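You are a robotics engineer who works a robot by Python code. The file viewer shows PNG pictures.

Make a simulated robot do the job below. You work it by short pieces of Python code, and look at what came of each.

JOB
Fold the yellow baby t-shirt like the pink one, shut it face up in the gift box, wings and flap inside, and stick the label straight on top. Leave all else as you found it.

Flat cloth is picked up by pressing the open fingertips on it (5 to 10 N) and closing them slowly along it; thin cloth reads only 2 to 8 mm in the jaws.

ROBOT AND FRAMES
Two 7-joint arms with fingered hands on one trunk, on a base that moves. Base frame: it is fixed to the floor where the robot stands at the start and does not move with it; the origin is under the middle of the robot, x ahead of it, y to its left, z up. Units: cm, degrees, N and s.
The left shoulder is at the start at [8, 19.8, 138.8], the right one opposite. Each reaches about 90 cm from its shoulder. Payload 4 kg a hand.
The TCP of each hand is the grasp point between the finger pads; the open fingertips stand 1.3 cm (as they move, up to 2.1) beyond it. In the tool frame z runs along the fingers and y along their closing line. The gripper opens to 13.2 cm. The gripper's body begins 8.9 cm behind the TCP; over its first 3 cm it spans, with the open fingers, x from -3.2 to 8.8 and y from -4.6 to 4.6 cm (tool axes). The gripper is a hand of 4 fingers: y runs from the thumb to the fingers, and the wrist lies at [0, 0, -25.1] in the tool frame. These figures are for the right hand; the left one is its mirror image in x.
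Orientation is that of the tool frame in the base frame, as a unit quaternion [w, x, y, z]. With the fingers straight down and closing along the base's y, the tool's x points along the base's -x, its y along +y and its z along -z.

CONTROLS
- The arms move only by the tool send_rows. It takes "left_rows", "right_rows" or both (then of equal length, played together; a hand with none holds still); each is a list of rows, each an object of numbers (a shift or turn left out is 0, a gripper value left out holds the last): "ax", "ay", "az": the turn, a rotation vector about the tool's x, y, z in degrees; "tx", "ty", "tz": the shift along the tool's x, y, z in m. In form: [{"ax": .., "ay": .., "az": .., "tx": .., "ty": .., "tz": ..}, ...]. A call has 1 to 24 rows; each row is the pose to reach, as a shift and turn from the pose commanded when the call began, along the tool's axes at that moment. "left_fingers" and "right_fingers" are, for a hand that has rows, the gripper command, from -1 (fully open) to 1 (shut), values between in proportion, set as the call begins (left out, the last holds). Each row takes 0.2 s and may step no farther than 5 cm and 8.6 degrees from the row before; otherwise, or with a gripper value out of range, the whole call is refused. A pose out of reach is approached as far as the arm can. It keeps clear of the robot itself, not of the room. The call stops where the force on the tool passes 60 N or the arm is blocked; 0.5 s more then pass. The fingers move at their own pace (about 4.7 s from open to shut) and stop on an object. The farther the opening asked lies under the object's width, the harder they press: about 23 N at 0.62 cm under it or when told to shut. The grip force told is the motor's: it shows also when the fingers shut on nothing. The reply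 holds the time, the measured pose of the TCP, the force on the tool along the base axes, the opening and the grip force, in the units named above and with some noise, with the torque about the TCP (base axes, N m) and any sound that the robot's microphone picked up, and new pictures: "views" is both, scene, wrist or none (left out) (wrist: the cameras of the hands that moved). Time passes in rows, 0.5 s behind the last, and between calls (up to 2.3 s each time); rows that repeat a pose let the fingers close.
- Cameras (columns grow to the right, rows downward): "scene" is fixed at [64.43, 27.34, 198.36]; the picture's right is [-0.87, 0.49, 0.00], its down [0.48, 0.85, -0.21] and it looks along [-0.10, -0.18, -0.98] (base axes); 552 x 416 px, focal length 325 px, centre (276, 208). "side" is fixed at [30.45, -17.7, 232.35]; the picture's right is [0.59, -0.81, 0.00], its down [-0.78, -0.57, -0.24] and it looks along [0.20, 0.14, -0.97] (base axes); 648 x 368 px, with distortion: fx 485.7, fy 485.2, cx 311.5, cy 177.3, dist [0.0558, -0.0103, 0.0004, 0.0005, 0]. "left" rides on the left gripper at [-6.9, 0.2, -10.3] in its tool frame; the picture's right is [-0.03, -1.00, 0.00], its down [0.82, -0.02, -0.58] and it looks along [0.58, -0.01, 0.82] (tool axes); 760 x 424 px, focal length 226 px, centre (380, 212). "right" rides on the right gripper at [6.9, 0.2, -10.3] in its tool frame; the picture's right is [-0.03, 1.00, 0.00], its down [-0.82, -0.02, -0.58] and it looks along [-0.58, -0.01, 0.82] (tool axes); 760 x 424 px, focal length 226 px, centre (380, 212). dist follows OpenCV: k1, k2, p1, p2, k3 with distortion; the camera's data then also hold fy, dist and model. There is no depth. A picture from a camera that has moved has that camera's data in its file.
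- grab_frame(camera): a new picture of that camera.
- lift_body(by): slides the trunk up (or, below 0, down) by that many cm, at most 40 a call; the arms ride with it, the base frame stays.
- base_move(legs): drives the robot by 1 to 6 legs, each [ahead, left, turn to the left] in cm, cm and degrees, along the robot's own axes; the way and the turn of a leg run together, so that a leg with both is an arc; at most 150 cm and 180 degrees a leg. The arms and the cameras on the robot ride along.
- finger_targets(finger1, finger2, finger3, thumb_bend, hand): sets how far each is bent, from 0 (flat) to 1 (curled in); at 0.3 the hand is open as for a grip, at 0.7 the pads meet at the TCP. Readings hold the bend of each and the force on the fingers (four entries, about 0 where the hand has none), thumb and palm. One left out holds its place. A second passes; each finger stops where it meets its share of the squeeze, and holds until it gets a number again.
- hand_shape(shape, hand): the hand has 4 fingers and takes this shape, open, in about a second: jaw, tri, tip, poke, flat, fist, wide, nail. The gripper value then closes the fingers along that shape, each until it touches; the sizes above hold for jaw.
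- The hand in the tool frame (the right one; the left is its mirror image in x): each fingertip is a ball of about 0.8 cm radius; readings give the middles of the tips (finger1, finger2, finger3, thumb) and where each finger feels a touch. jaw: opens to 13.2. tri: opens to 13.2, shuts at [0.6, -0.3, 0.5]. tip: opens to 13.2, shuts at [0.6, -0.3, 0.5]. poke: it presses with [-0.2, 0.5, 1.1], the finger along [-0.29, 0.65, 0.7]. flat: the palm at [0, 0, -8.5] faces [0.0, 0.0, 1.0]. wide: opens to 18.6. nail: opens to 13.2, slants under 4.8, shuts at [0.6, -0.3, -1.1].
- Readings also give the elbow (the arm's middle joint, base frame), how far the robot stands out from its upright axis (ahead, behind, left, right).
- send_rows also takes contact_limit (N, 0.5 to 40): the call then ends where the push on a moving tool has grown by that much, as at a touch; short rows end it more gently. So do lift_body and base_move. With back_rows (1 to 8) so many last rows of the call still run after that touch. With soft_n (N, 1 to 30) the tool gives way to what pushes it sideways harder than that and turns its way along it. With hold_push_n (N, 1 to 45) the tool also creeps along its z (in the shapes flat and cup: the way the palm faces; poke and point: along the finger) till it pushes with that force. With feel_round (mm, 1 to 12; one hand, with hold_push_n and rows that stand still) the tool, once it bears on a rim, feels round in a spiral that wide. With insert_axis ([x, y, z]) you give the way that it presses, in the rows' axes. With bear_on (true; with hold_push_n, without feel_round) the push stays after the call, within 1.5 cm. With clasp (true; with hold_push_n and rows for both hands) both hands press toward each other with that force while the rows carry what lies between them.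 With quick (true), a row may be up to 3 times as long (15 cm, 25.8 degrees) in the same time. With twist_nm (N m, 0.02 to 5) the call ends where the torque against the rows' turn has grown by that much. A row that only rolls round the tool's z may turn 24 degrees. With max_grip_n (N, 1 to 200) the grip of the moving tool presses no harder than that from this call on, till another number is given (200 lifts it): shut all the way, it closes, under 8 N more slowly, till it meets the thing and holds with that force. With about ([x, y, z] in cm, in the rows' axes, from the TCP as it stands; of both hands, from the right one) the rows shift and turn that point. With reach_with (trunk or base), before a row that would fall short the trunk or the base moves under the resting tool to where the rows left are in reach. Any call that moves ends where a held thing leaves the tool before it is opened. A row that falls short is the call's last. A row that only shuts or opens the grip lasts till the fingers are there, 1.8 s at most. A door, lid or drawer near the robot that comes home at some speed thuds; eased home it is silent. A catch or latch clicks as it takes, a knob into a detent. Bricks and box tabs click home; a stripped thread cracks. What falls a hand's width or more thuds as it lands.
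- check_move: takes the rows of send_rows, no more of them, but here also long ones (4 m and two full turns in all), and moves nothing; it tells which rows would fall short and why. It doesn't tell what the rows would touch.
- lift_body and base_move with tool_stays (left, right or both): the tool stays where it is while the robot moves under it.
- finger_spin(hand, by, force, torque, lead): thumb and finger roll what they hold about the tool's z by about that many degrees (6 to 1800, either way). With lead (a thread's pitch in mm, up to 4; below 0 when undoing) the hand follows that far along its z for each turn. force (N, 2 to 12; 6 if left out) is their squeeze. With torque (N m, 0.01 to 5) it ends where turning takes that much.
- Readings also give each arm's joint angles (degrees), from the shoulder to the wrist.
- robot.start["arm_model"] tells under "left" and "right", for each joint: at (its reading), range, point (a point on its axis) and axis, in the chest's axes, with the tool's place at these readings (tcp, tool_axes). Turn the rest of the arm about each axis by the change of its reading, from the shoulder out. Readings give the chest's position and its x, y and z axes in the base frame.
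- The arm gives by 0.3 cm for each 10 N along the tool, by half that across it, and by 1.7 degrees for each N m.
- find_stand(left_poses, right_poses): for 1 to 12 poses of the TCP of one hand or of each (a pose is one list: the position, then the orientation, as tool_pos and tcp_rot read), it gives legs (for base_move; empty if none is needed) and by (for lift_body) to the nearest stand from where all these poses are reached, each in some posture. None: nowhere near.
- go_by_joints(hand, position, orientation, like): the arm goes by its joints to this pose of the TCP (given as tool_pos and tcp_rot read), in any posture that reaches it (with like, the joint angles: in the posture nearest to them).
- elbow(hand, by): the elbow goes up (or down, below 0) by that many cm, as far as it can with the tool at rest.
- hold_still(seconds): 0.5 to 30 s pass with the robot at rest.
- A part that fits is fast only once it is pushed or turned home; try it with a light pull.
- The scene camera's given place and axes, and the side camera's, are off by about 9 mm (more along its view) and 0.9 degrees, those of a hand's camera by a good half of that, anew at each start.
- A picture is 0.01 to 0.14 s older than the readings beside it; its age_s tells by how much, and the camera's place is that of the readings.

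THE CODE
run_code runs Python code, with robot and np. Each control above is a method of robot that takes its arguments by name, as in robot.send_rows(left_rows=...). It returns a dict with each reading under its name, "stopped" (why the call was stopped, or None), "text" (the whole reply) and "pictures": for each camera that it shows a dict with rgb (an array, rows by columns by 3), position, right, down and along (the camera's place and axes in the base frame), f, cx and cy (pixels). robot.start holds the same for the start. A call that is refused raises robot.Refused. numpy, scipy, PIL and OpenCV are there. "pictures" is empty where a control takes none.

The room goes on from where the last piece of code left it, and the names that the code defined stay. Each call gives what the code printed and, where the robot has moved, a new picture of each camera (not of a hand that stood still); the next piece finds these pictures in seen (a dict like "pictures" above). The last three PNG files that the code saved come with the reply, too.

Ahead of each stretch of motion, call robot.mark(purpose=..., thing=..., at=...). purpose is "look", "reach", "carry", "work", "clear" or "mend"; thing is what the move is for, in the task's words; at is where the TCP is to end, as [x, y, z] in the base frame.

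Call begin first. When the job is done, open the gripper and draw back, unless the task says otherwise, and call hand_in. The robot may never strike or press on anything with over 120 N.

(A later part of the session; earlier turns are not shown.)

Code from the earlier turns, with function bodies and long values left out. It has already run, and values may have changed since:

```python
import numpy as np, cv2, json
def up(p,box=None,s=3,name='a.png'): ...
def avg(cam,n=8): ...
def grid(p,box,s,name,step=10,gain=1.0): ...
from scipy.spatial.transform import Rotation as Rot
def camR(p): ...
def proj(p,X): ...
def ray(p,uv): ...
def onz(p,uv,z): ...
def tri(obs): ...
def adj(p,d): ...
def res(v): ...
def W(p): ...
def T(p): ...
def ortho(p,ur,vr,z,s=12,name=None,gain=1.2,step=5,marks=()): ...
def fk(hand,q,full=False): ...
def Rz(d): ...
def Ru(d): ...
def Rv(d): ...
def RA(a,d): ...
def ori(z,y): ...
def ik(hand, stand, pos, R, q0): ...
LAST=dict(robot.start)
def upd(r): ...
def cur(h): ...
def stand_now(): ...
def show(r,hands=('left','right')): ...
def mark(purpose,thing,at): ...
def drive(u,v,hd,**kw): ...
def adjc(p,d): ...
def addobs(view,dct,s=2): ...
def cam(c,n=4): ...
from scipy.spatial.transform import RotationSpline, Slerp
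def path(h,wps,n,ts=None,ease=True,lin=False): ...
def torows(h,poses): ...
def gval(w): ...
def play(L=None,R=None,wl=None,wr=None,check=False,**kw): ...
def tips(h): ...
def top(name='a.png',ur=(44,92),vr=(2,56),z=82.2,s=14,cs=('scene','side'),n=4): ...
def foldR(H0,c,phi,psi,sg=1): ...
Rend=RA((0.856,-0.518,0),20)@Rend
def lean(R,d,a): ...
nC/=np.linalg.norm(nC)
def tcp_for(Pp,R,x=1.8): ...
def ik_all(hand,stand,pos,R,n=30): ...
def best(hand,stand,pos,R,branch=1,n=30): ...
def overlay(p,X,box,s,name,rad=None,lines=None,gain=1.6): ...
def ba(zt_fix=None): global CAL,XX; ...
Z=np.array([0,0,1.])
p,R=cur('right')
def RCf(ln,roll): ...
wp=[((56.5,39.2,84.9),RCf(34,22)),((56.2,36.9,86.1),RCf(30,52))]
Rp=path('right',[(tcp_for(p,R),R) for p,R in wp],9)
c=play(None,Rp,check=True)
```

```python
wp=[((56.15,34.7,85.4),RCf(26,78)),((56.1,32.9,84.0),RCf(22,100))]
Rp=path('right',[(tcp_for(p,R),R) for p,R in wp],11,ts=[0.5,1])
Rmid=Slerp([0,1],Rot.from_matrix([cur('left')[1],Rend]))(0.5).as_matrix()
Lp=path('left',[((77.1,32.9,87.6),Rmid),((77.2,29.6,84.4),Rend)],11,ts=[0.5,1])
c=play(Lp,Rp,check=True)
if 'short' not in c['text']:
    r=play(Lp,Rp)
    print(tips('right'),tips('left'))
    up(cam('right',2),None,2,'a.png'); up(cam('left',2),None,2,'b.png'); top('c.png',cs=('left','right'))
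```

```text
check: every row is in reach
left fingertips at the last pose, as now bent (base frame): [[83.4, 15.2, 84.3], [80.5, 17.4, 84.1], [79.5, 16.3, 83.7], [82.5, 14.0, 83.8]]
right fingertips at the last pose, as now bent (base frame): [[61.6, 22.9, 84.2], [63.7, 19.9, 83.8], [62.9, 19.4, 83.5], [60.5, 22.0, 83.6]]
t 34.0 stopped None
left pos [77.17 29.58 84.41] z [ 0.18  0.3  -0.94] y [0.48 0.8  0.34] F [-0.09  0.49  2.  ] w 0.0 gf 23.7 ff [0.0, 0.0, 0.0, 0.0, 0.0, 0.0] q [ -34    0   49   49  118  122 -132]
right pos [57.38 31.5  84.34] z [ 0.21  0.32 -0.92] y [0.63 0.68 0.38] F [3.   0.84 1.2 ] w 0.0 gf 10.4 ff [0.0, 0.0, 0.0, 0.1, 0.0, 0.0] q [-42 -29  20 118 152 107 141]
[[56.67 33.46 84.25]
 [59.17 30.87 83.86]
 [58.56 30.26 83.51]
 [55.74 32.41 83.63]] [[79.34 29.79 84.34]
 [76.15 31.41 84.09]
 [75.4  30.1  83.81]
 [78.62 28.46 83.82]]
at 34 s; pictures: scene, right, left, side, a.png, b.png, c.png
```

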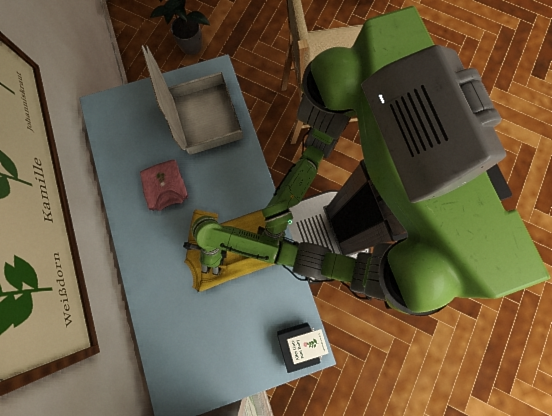

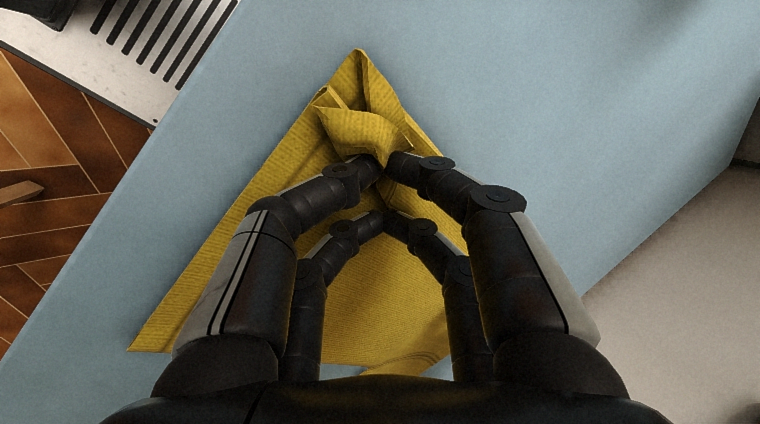

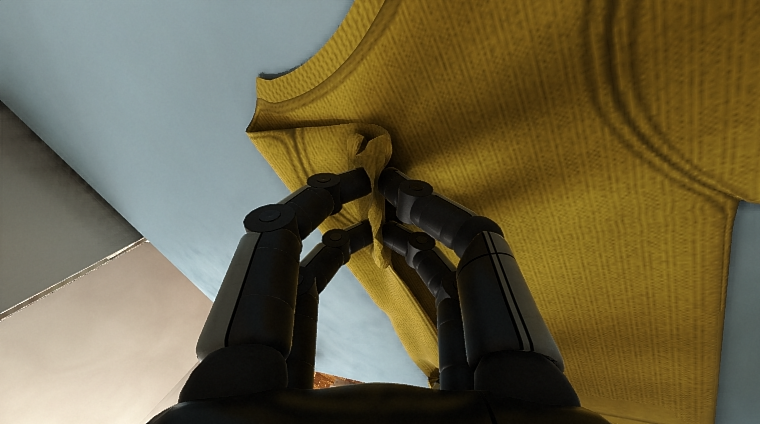

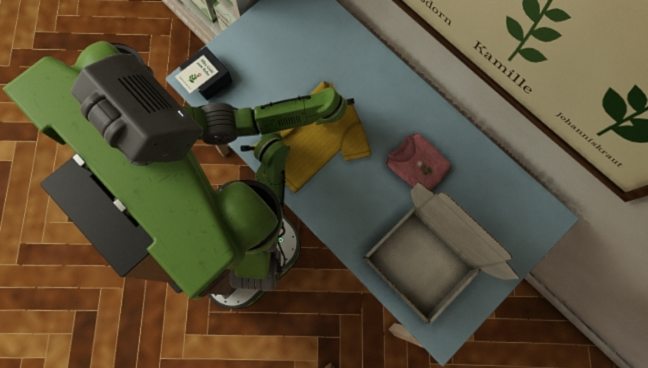

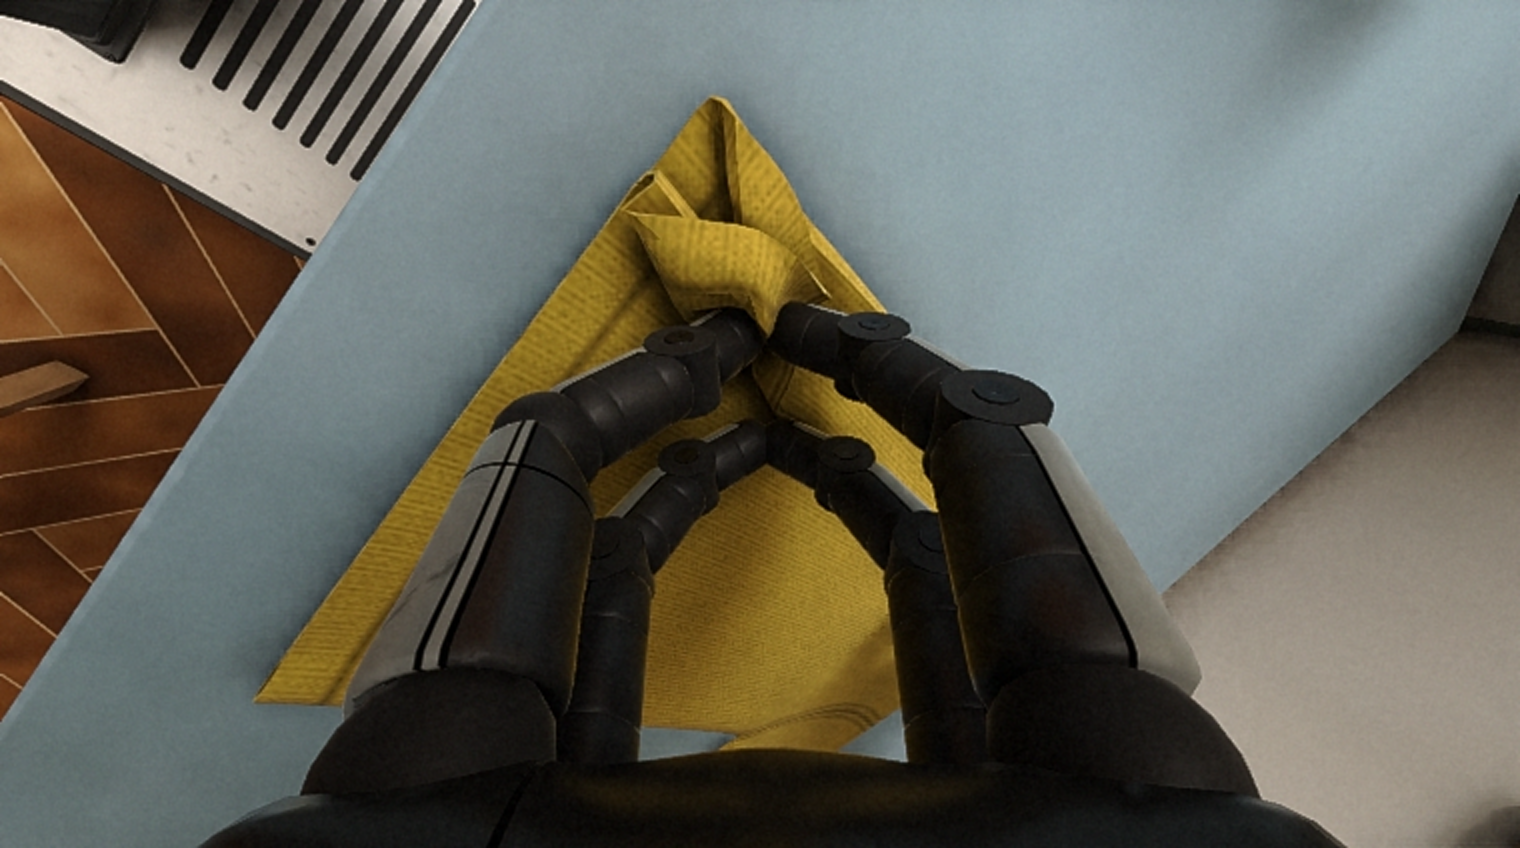

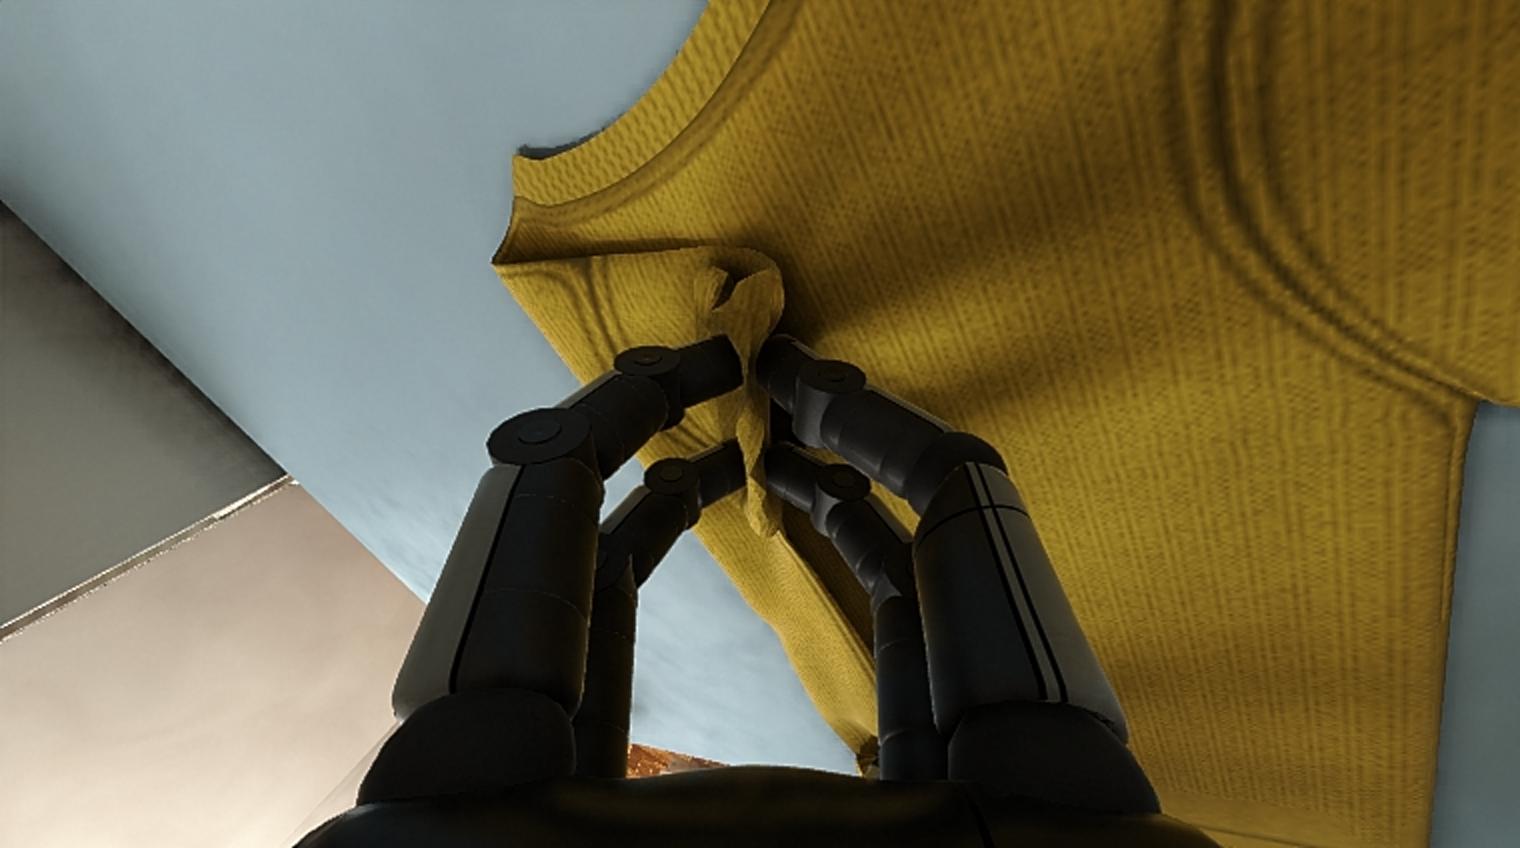

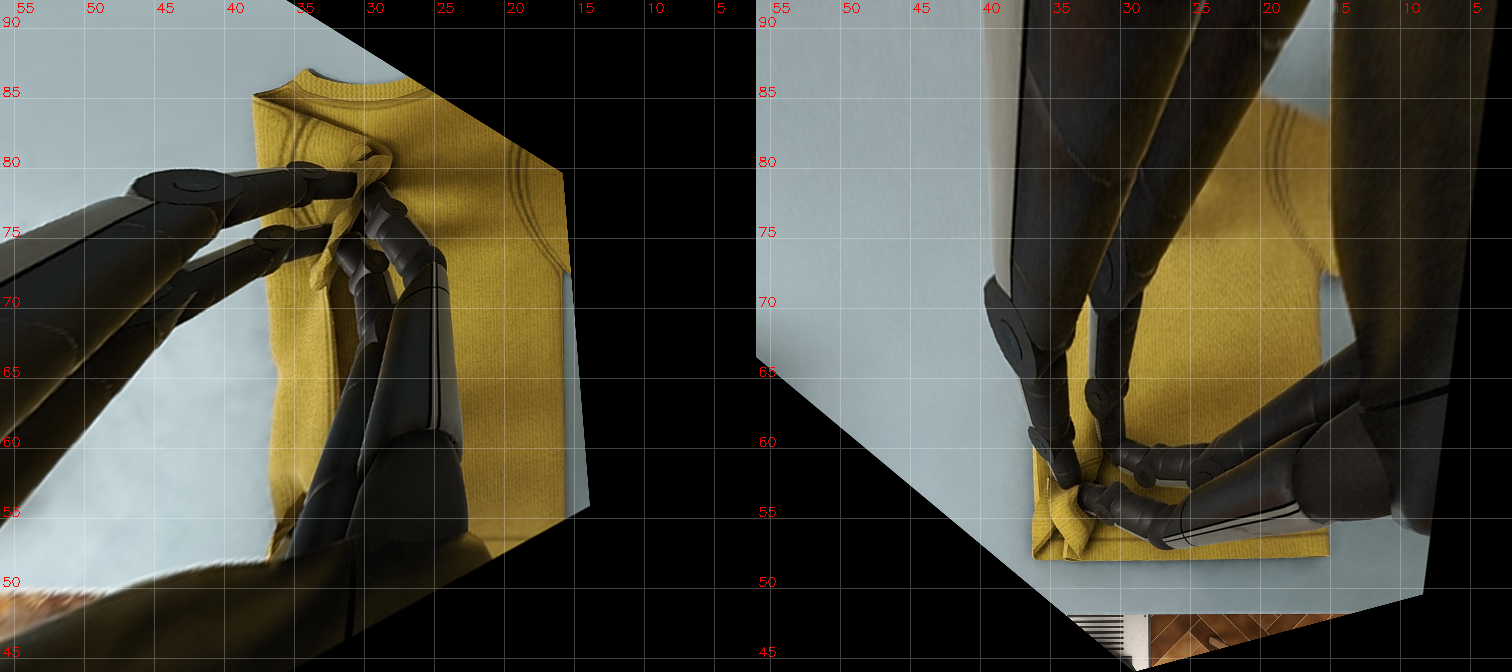

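```python
pl,Rl=cur('left'); pr,Rr=cur('right')
nl=np.array([-0.518,-0.856,0]); nr=np.array([-0.68,-0.73,0])
Rl2=ori((0.06,0.1,-1),-nl); Rr2=ori((0.08,0.09,-1),-nr)
mark('clear','yellow t-shirt, left side fold',pl+nl*1.8)
Lp=path('left',[(pl+nl*1.8+0.15*Z,Rl2)],7,ease=False); Rp=path('right',[(pr+nr*1.8+0.2*Z,Rr2)],7,ease=False)
c=play(Lp,Rp,check=True)
if 'short' not in c['text']:
    r=play(Lp,Rp,wl=3.6,wr=4.0)
    print(tips('right'),tips('left'))
    up(cam('right',2),(200,0,600,300),3.5,'a.png'); up(cam('left',2),(200,0,600,400),3,'b.png'); top('c.png',cs=('left','right'))
```

```text
check: every row is in reach
left fingertips at the last pose, as now bent (base frame): [[82.2, 13.8, 84.2], [79.3, 16.0, 84.0], [78.2, 14.8, 84.0], [81.2, 12.6, 84.0]]
right fingertips at the last pose, as now bent (base frame): [[60.2, 21.8, 84.0], [62.1, 18.7, 84.0], [61.3, 18.1, 83.9], [59.0, 20.9, 83.9]]
t 36.2 stopped None
left pos [76.28 28.02 84.6 ] z [ 0.07  0.1  -0.99] y [0.52 0.85 0.12] F [-1.02 -1.1   1.3 ] w 3.65 gf 0.1 ff [0.0, 0.1, 0.0, 0.0, 0.1, 0.1] q [ -29   -1   50   51  130  124 -137]
right pos [56.18 30.27 84.54] z [ 0.08  0.1  -0.99] y [0.67 0.73 0.13] F [ 1.23 -0.08  0.3 ] w 4.12 gf 0.1 ff [0.1, 0.1, 0.1, 0.1, 0.1, 0.1] q [-46 -25  30 109 131 134 129]
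[[56.74 33.6  84.42]
 [59.45 31.11 84.4 ]
 [55.68 27.03 83.65]
 [52.92 29.53 83.7 ]] [[79.22 29.3  84.37]
 [76.11 31.22 84.39]
 [73.48 26.81 83.82]
 [76.56 24.88 83.84]]
at 36 s; pictures: scene, right, left, side, a.png, b.png, c.png
```

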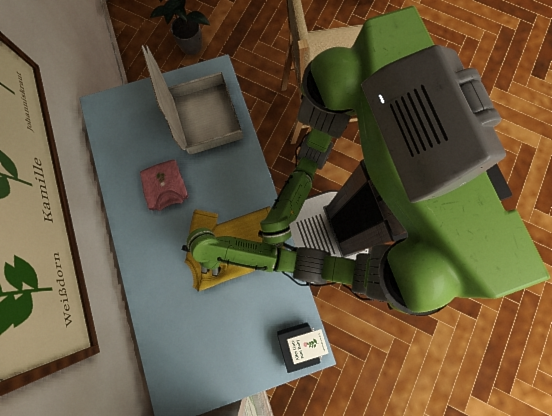

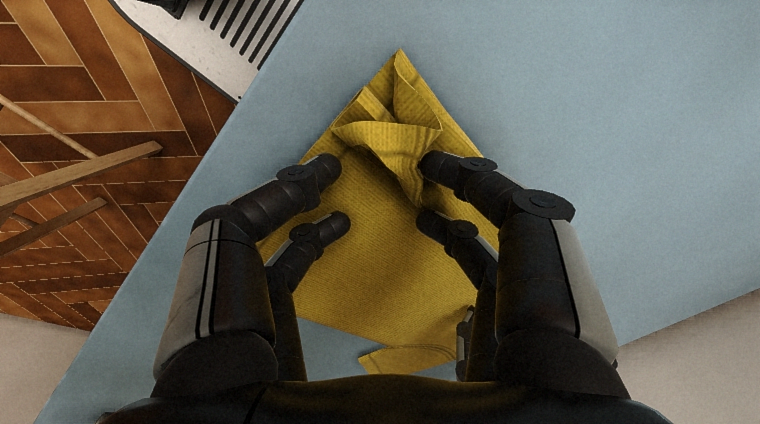

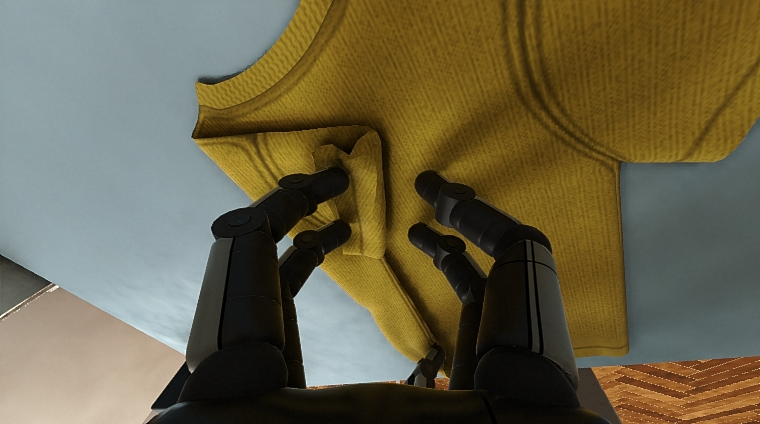

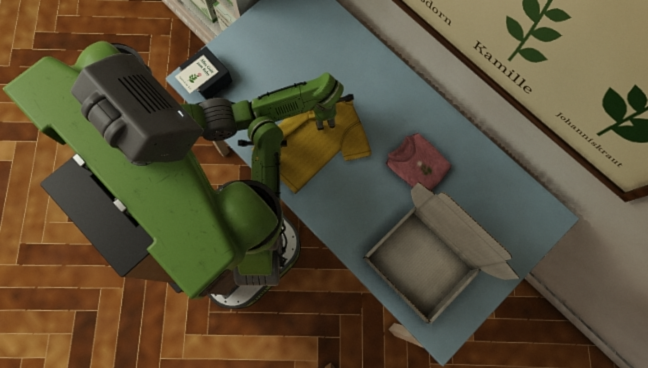

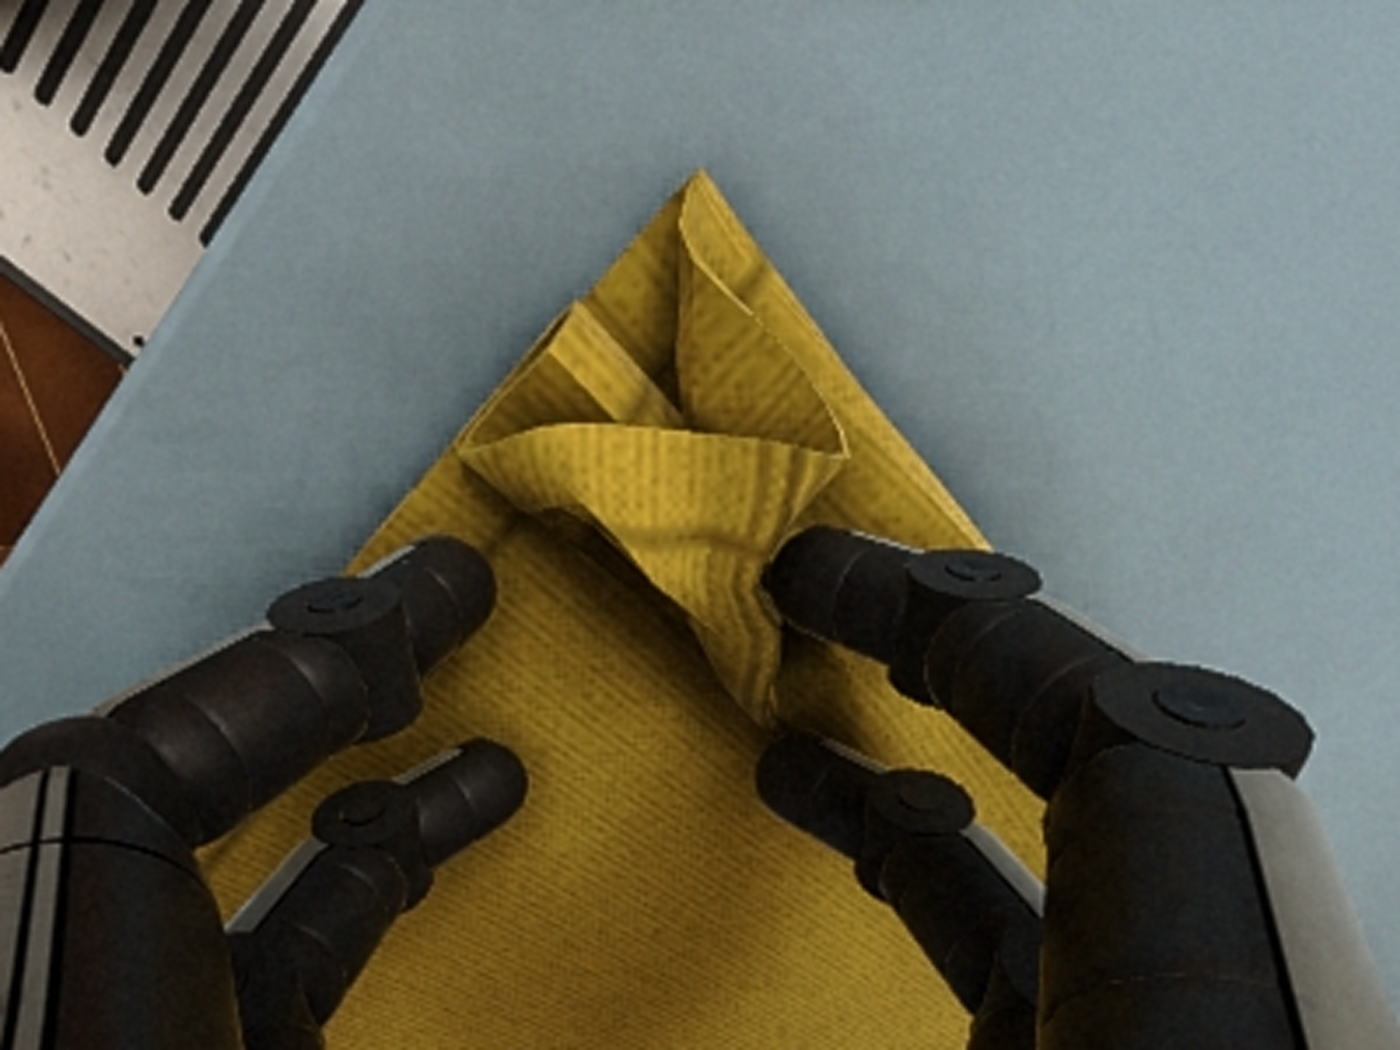

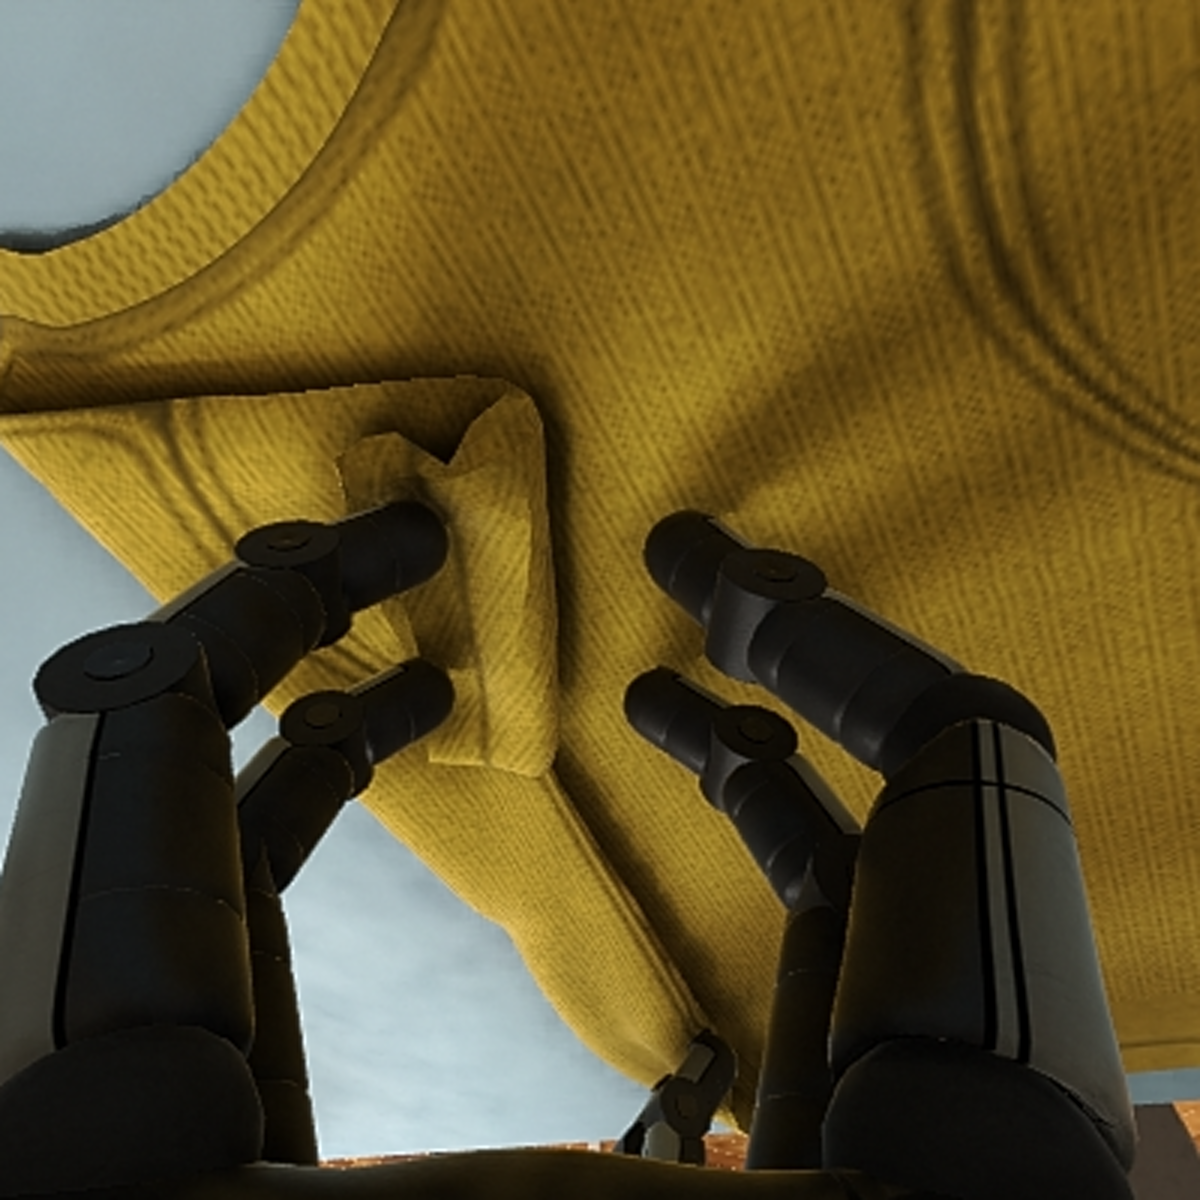

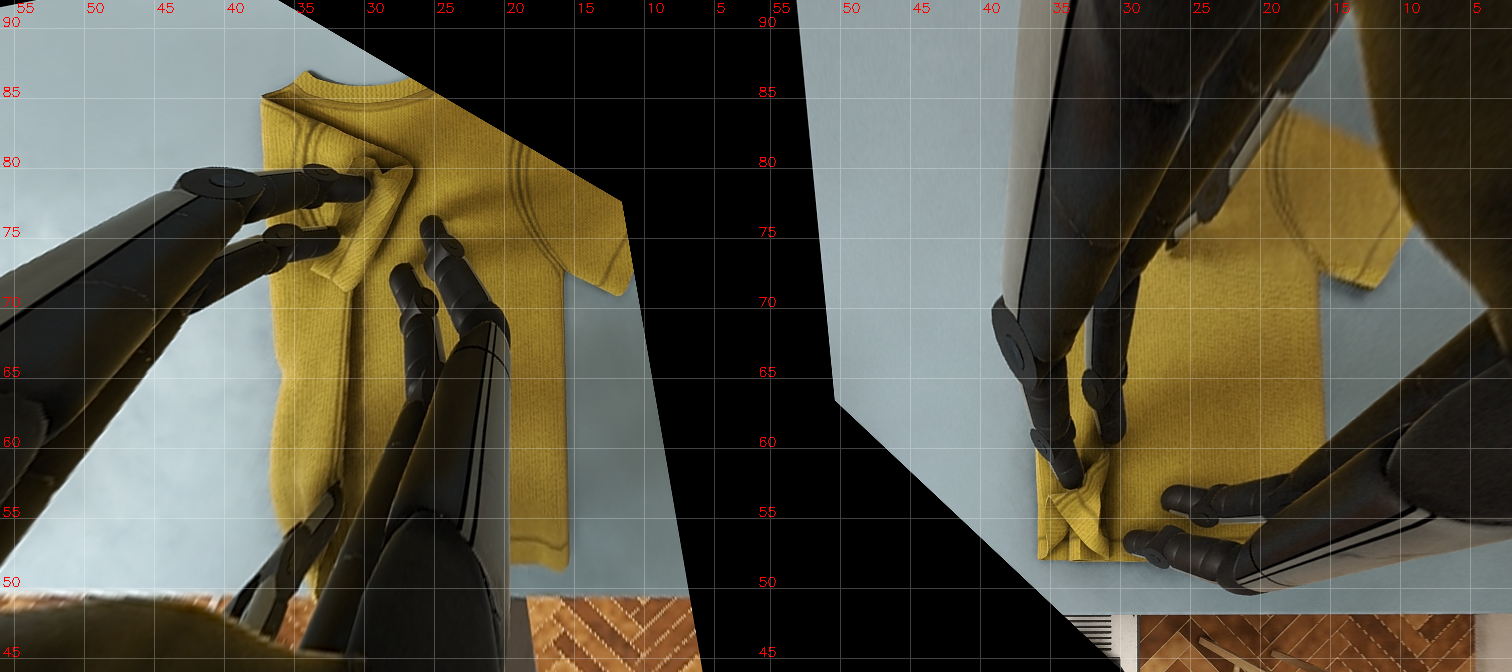

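```python
def tcp_tip(Pt,R,t): return np.array(Pt,float)-R@np.array(t)
Rl3=ori((-0.05,-0.09,-1),-nl); Rr3=ori((-0.02,-0.03,-1),-nr)
tl_=(0,2.65,0.47); tr_=(1.8,2.85,0.47)
a=np.array([77.66,30.26,0])
mark('work','yellow t-shirt, smooth the left fold',tcp_tip(a+nl*6+84.0*Z,Rl3,tl_))
Lp=path('left',[(tcp_tip(a+nl*2+84.15*Z,Rl3,tl_),Rl3),(tcp_tip(a+nl*6+83.95*Z,Rl3,tl_),Rl3)],10,ts=[0.35,1],lin=True)
Rp=path('right',[(tcp_tip((55.4,32.2,84.2),Rr3,tr_),Rr3),(tcp_tip((53.0,29.6,83.95),Rr3,tr_),Rr3)],10,ts=[0.35,1],lin=True)
c=play(Lp,Rp,check=True)
if 'short' not in c['text']:
    r=play(Lp,Rp)
    print(tips('right'),tips('left'))
    up(cam('right',2),(200,0,600,300),3.5,'a.png'); up(cam('left',2),(150,0,550,400),3,'b.png'); top('c.png',cs=('left','scene'))
```

```text
check: every row is in reach
left fingertips at the last pose, as now bent (base frame): [[79.1, 10.3, 83.9], [76.4, 12.7, 83.9], [73.0, 8.8, 84.4], [75.8, 6.4, 84.4]]
right fingertips at the last pose, as now bent (base frame): [[57.4, 19.8, 83.9], [59.5, 16.9, 83.9], [55.1, 13.6, 84.1], [52.8, 16.5, 84.1]]
t 38.6 stopped None
left pos [73.27 22.94 84.66] z [-0.06 -0.09 -0.99] y [ 0.52  0.85 -0.1 ] F [-0.43  0.13  1.1 ] w 3.65 gf 0.1 ff [0.0, 0.0, 0.0, 0.0, 0.1, 0.1] q [ -30    0   49   52  141  127 -135]
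right pos [52.39 26.35 84.5 ] z [-0.02 -0.03 -1.  ] y [ 0.68  0.73 -0.04] F [2.02 1.18 0.4 ] w 4.12 gf 0.1 ff [0.0, 0.1, 0.1, 0.0, 0.1, 0.2] q [-46 -32  38 106 118 150 118]
[[52.94 29.64 83.88]
 [55.63 27.13 83.9 ]
 [51.8  23.03 84.1 ]
 [49.06 25.56 84.12]] [[76.13 24.12 83.84]
 [73.02 26.05 83.9 ]
 [70.4  21.63 84.46]
 [73.49 19.71 84.45]]
at 39 s; pictures: scene, right, left, side, a.png, b.png, c.png
```

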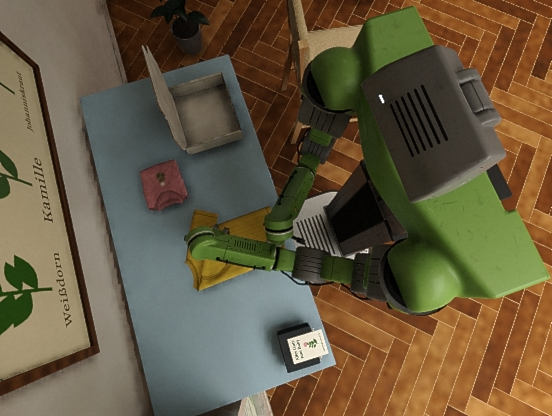

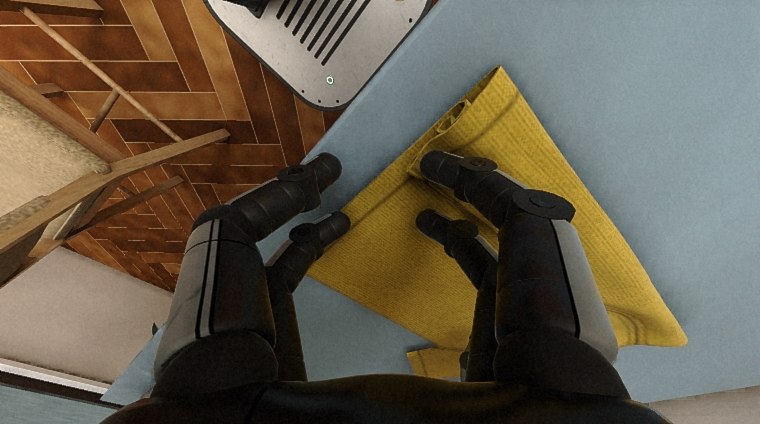

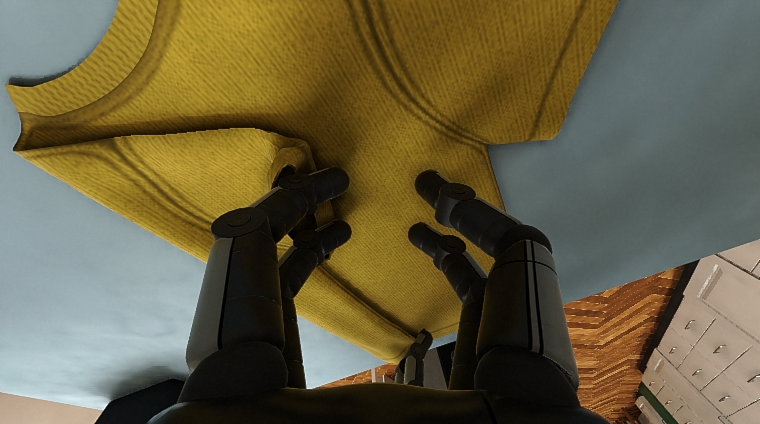

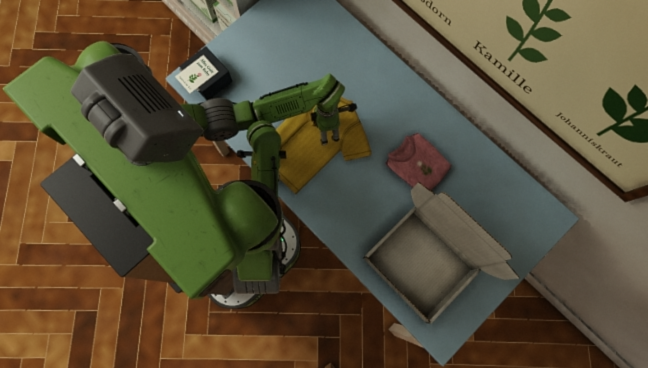

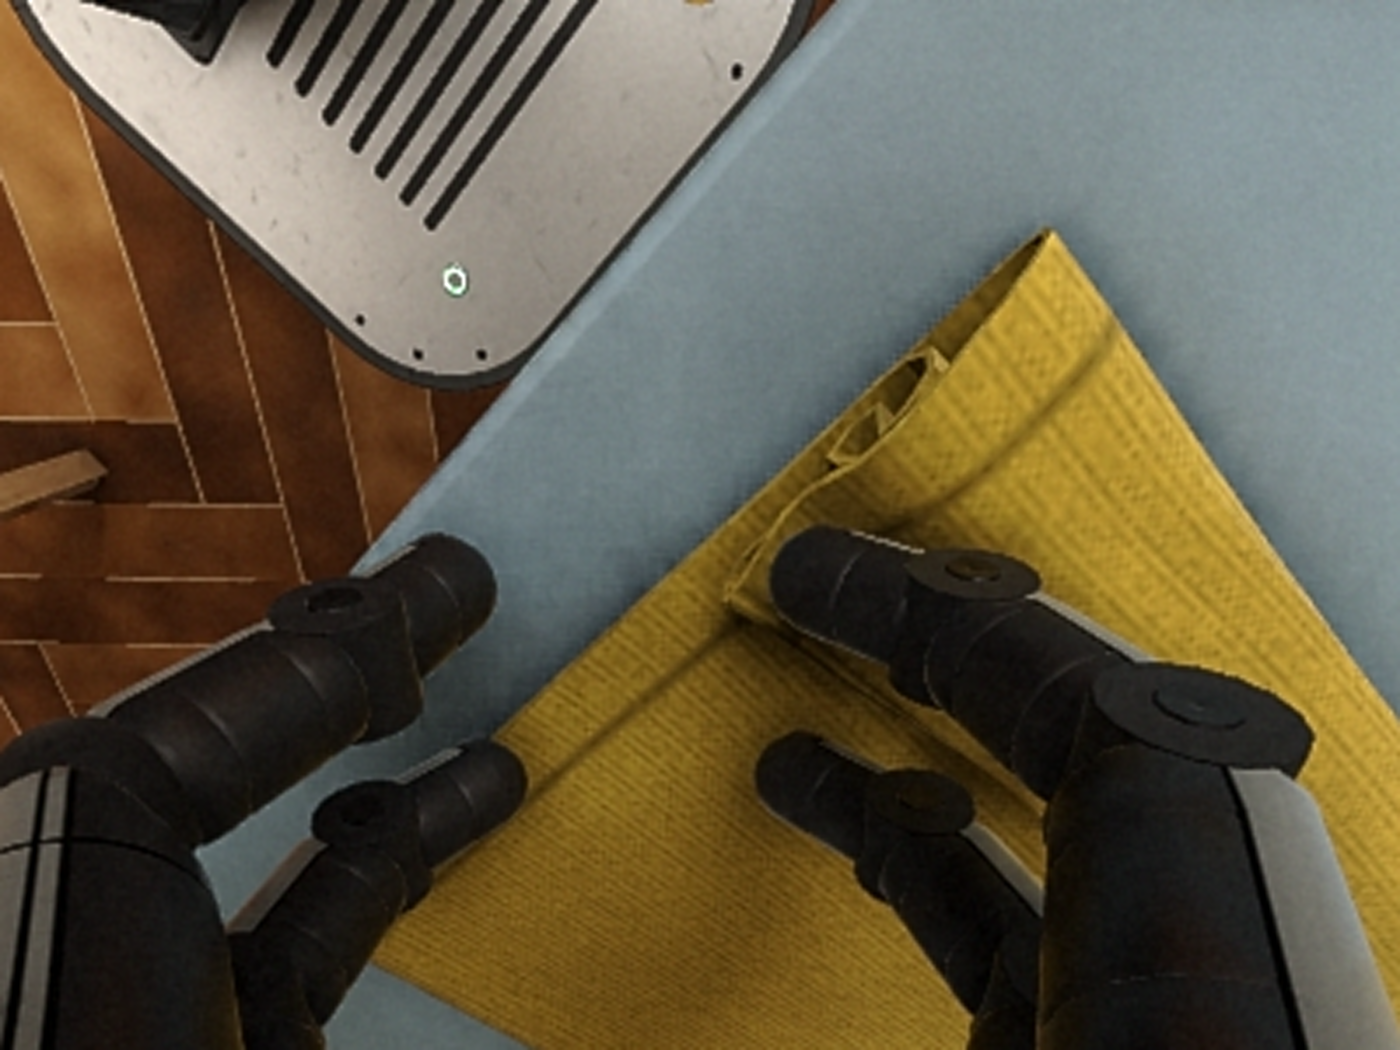

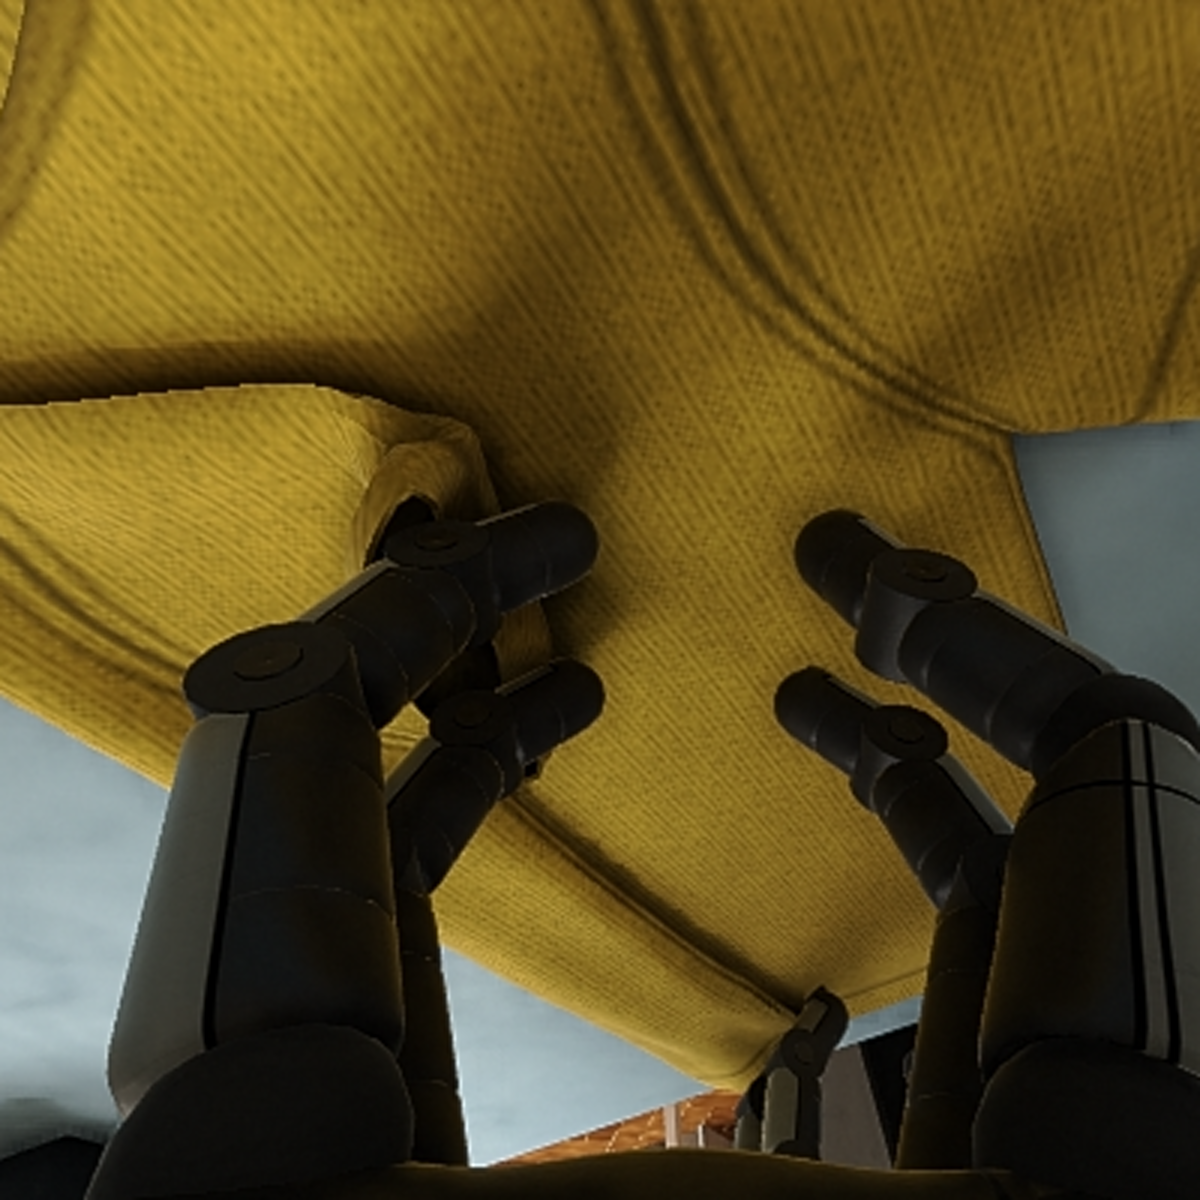

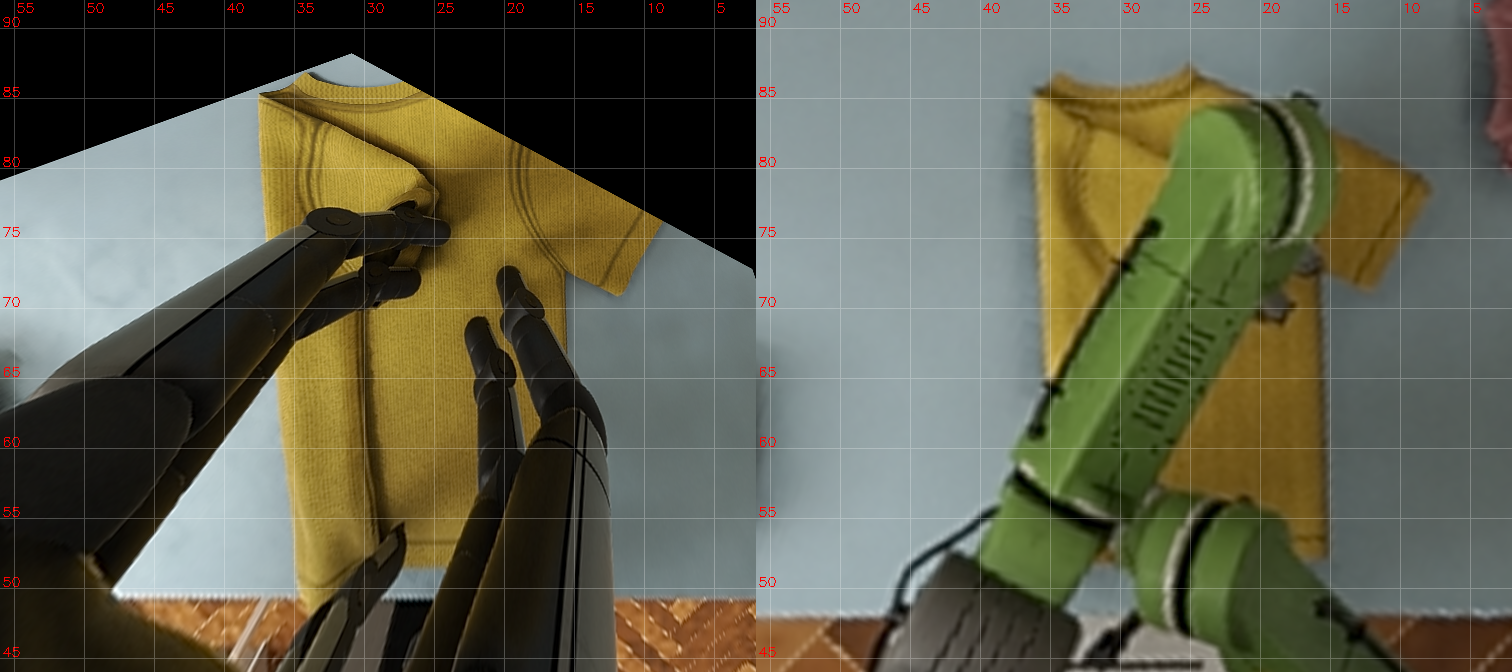

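```python
nR=np.array([-0.514,-0.857,0]); RR=ori((0,0,-1),-nR)
nD=np.array([-0.85,-0.53,0]); nD/=np.linalg.norm(nD)
def RDf(ln,roll): return lean(ori((0,0,-1),-nD),(-0.53,0.85),ln)@Rz(-roll)
RD=RDf(33,0)
pl,Rl=cur('left'); pr,Rr=cur('right')
mark('reach','yellow t-shirt, right sleeve and hem corner',(76.5,12.5,83.6))
Lp=path('left',[(pl+nl*1.0+2.5*Z,Rl),((69,29,92),RDf(8,15))],10,ts=[0.3,1])
Rp=path('right',[(pr+np.array([0.2,-0.8,2.5]),Rr),((60,15,91),RR)],10,ts=[0.3,1])
c=play(Lp,Rp,check=True)
if 'short' not in c['text']:
    r=play(Lp,Rp,wl=3.0,wr=3.3)
    up(cam('right',2),None,2,'a.png'); up(cam('left',2),None,2,'b.png'); top('c.png',cs=('side','scene'))
```

```text
check: every row is in reach
left fingertips at the last pose, as now bent (base frame): [[76.1, 16.4, 91.6], [74.0, 19.3, 91.1], [69.8, 16.2, 91.3], [72.0, 13.2, 91.8]]
right fingertips at the last pose, as now bent (base frame): [[62.2, 7.5, 90.5], [64.9, 5.1, 90.5], [61.2, 0.9, 90.5], [58.4, 3.2, 90.5]]
t 41.3 stopped None
left pos [68.93 29.03 92.01] z [ 0.08 -0.12 -0.99] y [ 0.68  0.73 -0.04] F [ 0.51 -0.01  1.8 ] w 3.0 gf 0.0 ff [0.0, 0.1, 0.1, 0.0, 0.0, 0.1] q [ -26  -26   67   73  133  137 -158]
right pos [59.97 15.05 90.97] z [ 0.  0. -1.] y [0.52 0.86 0.  ] F [0.52 0.5  0.3 ] w 3.23 gf 0.0 ff [0.0, 0.0, 0.0, 0.0, 0.0, 0.0] q [-15 -46  65  96 115 153  72]
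at 41 s; pictures: scene, right, left, side, a.png, b.png, c.png
```

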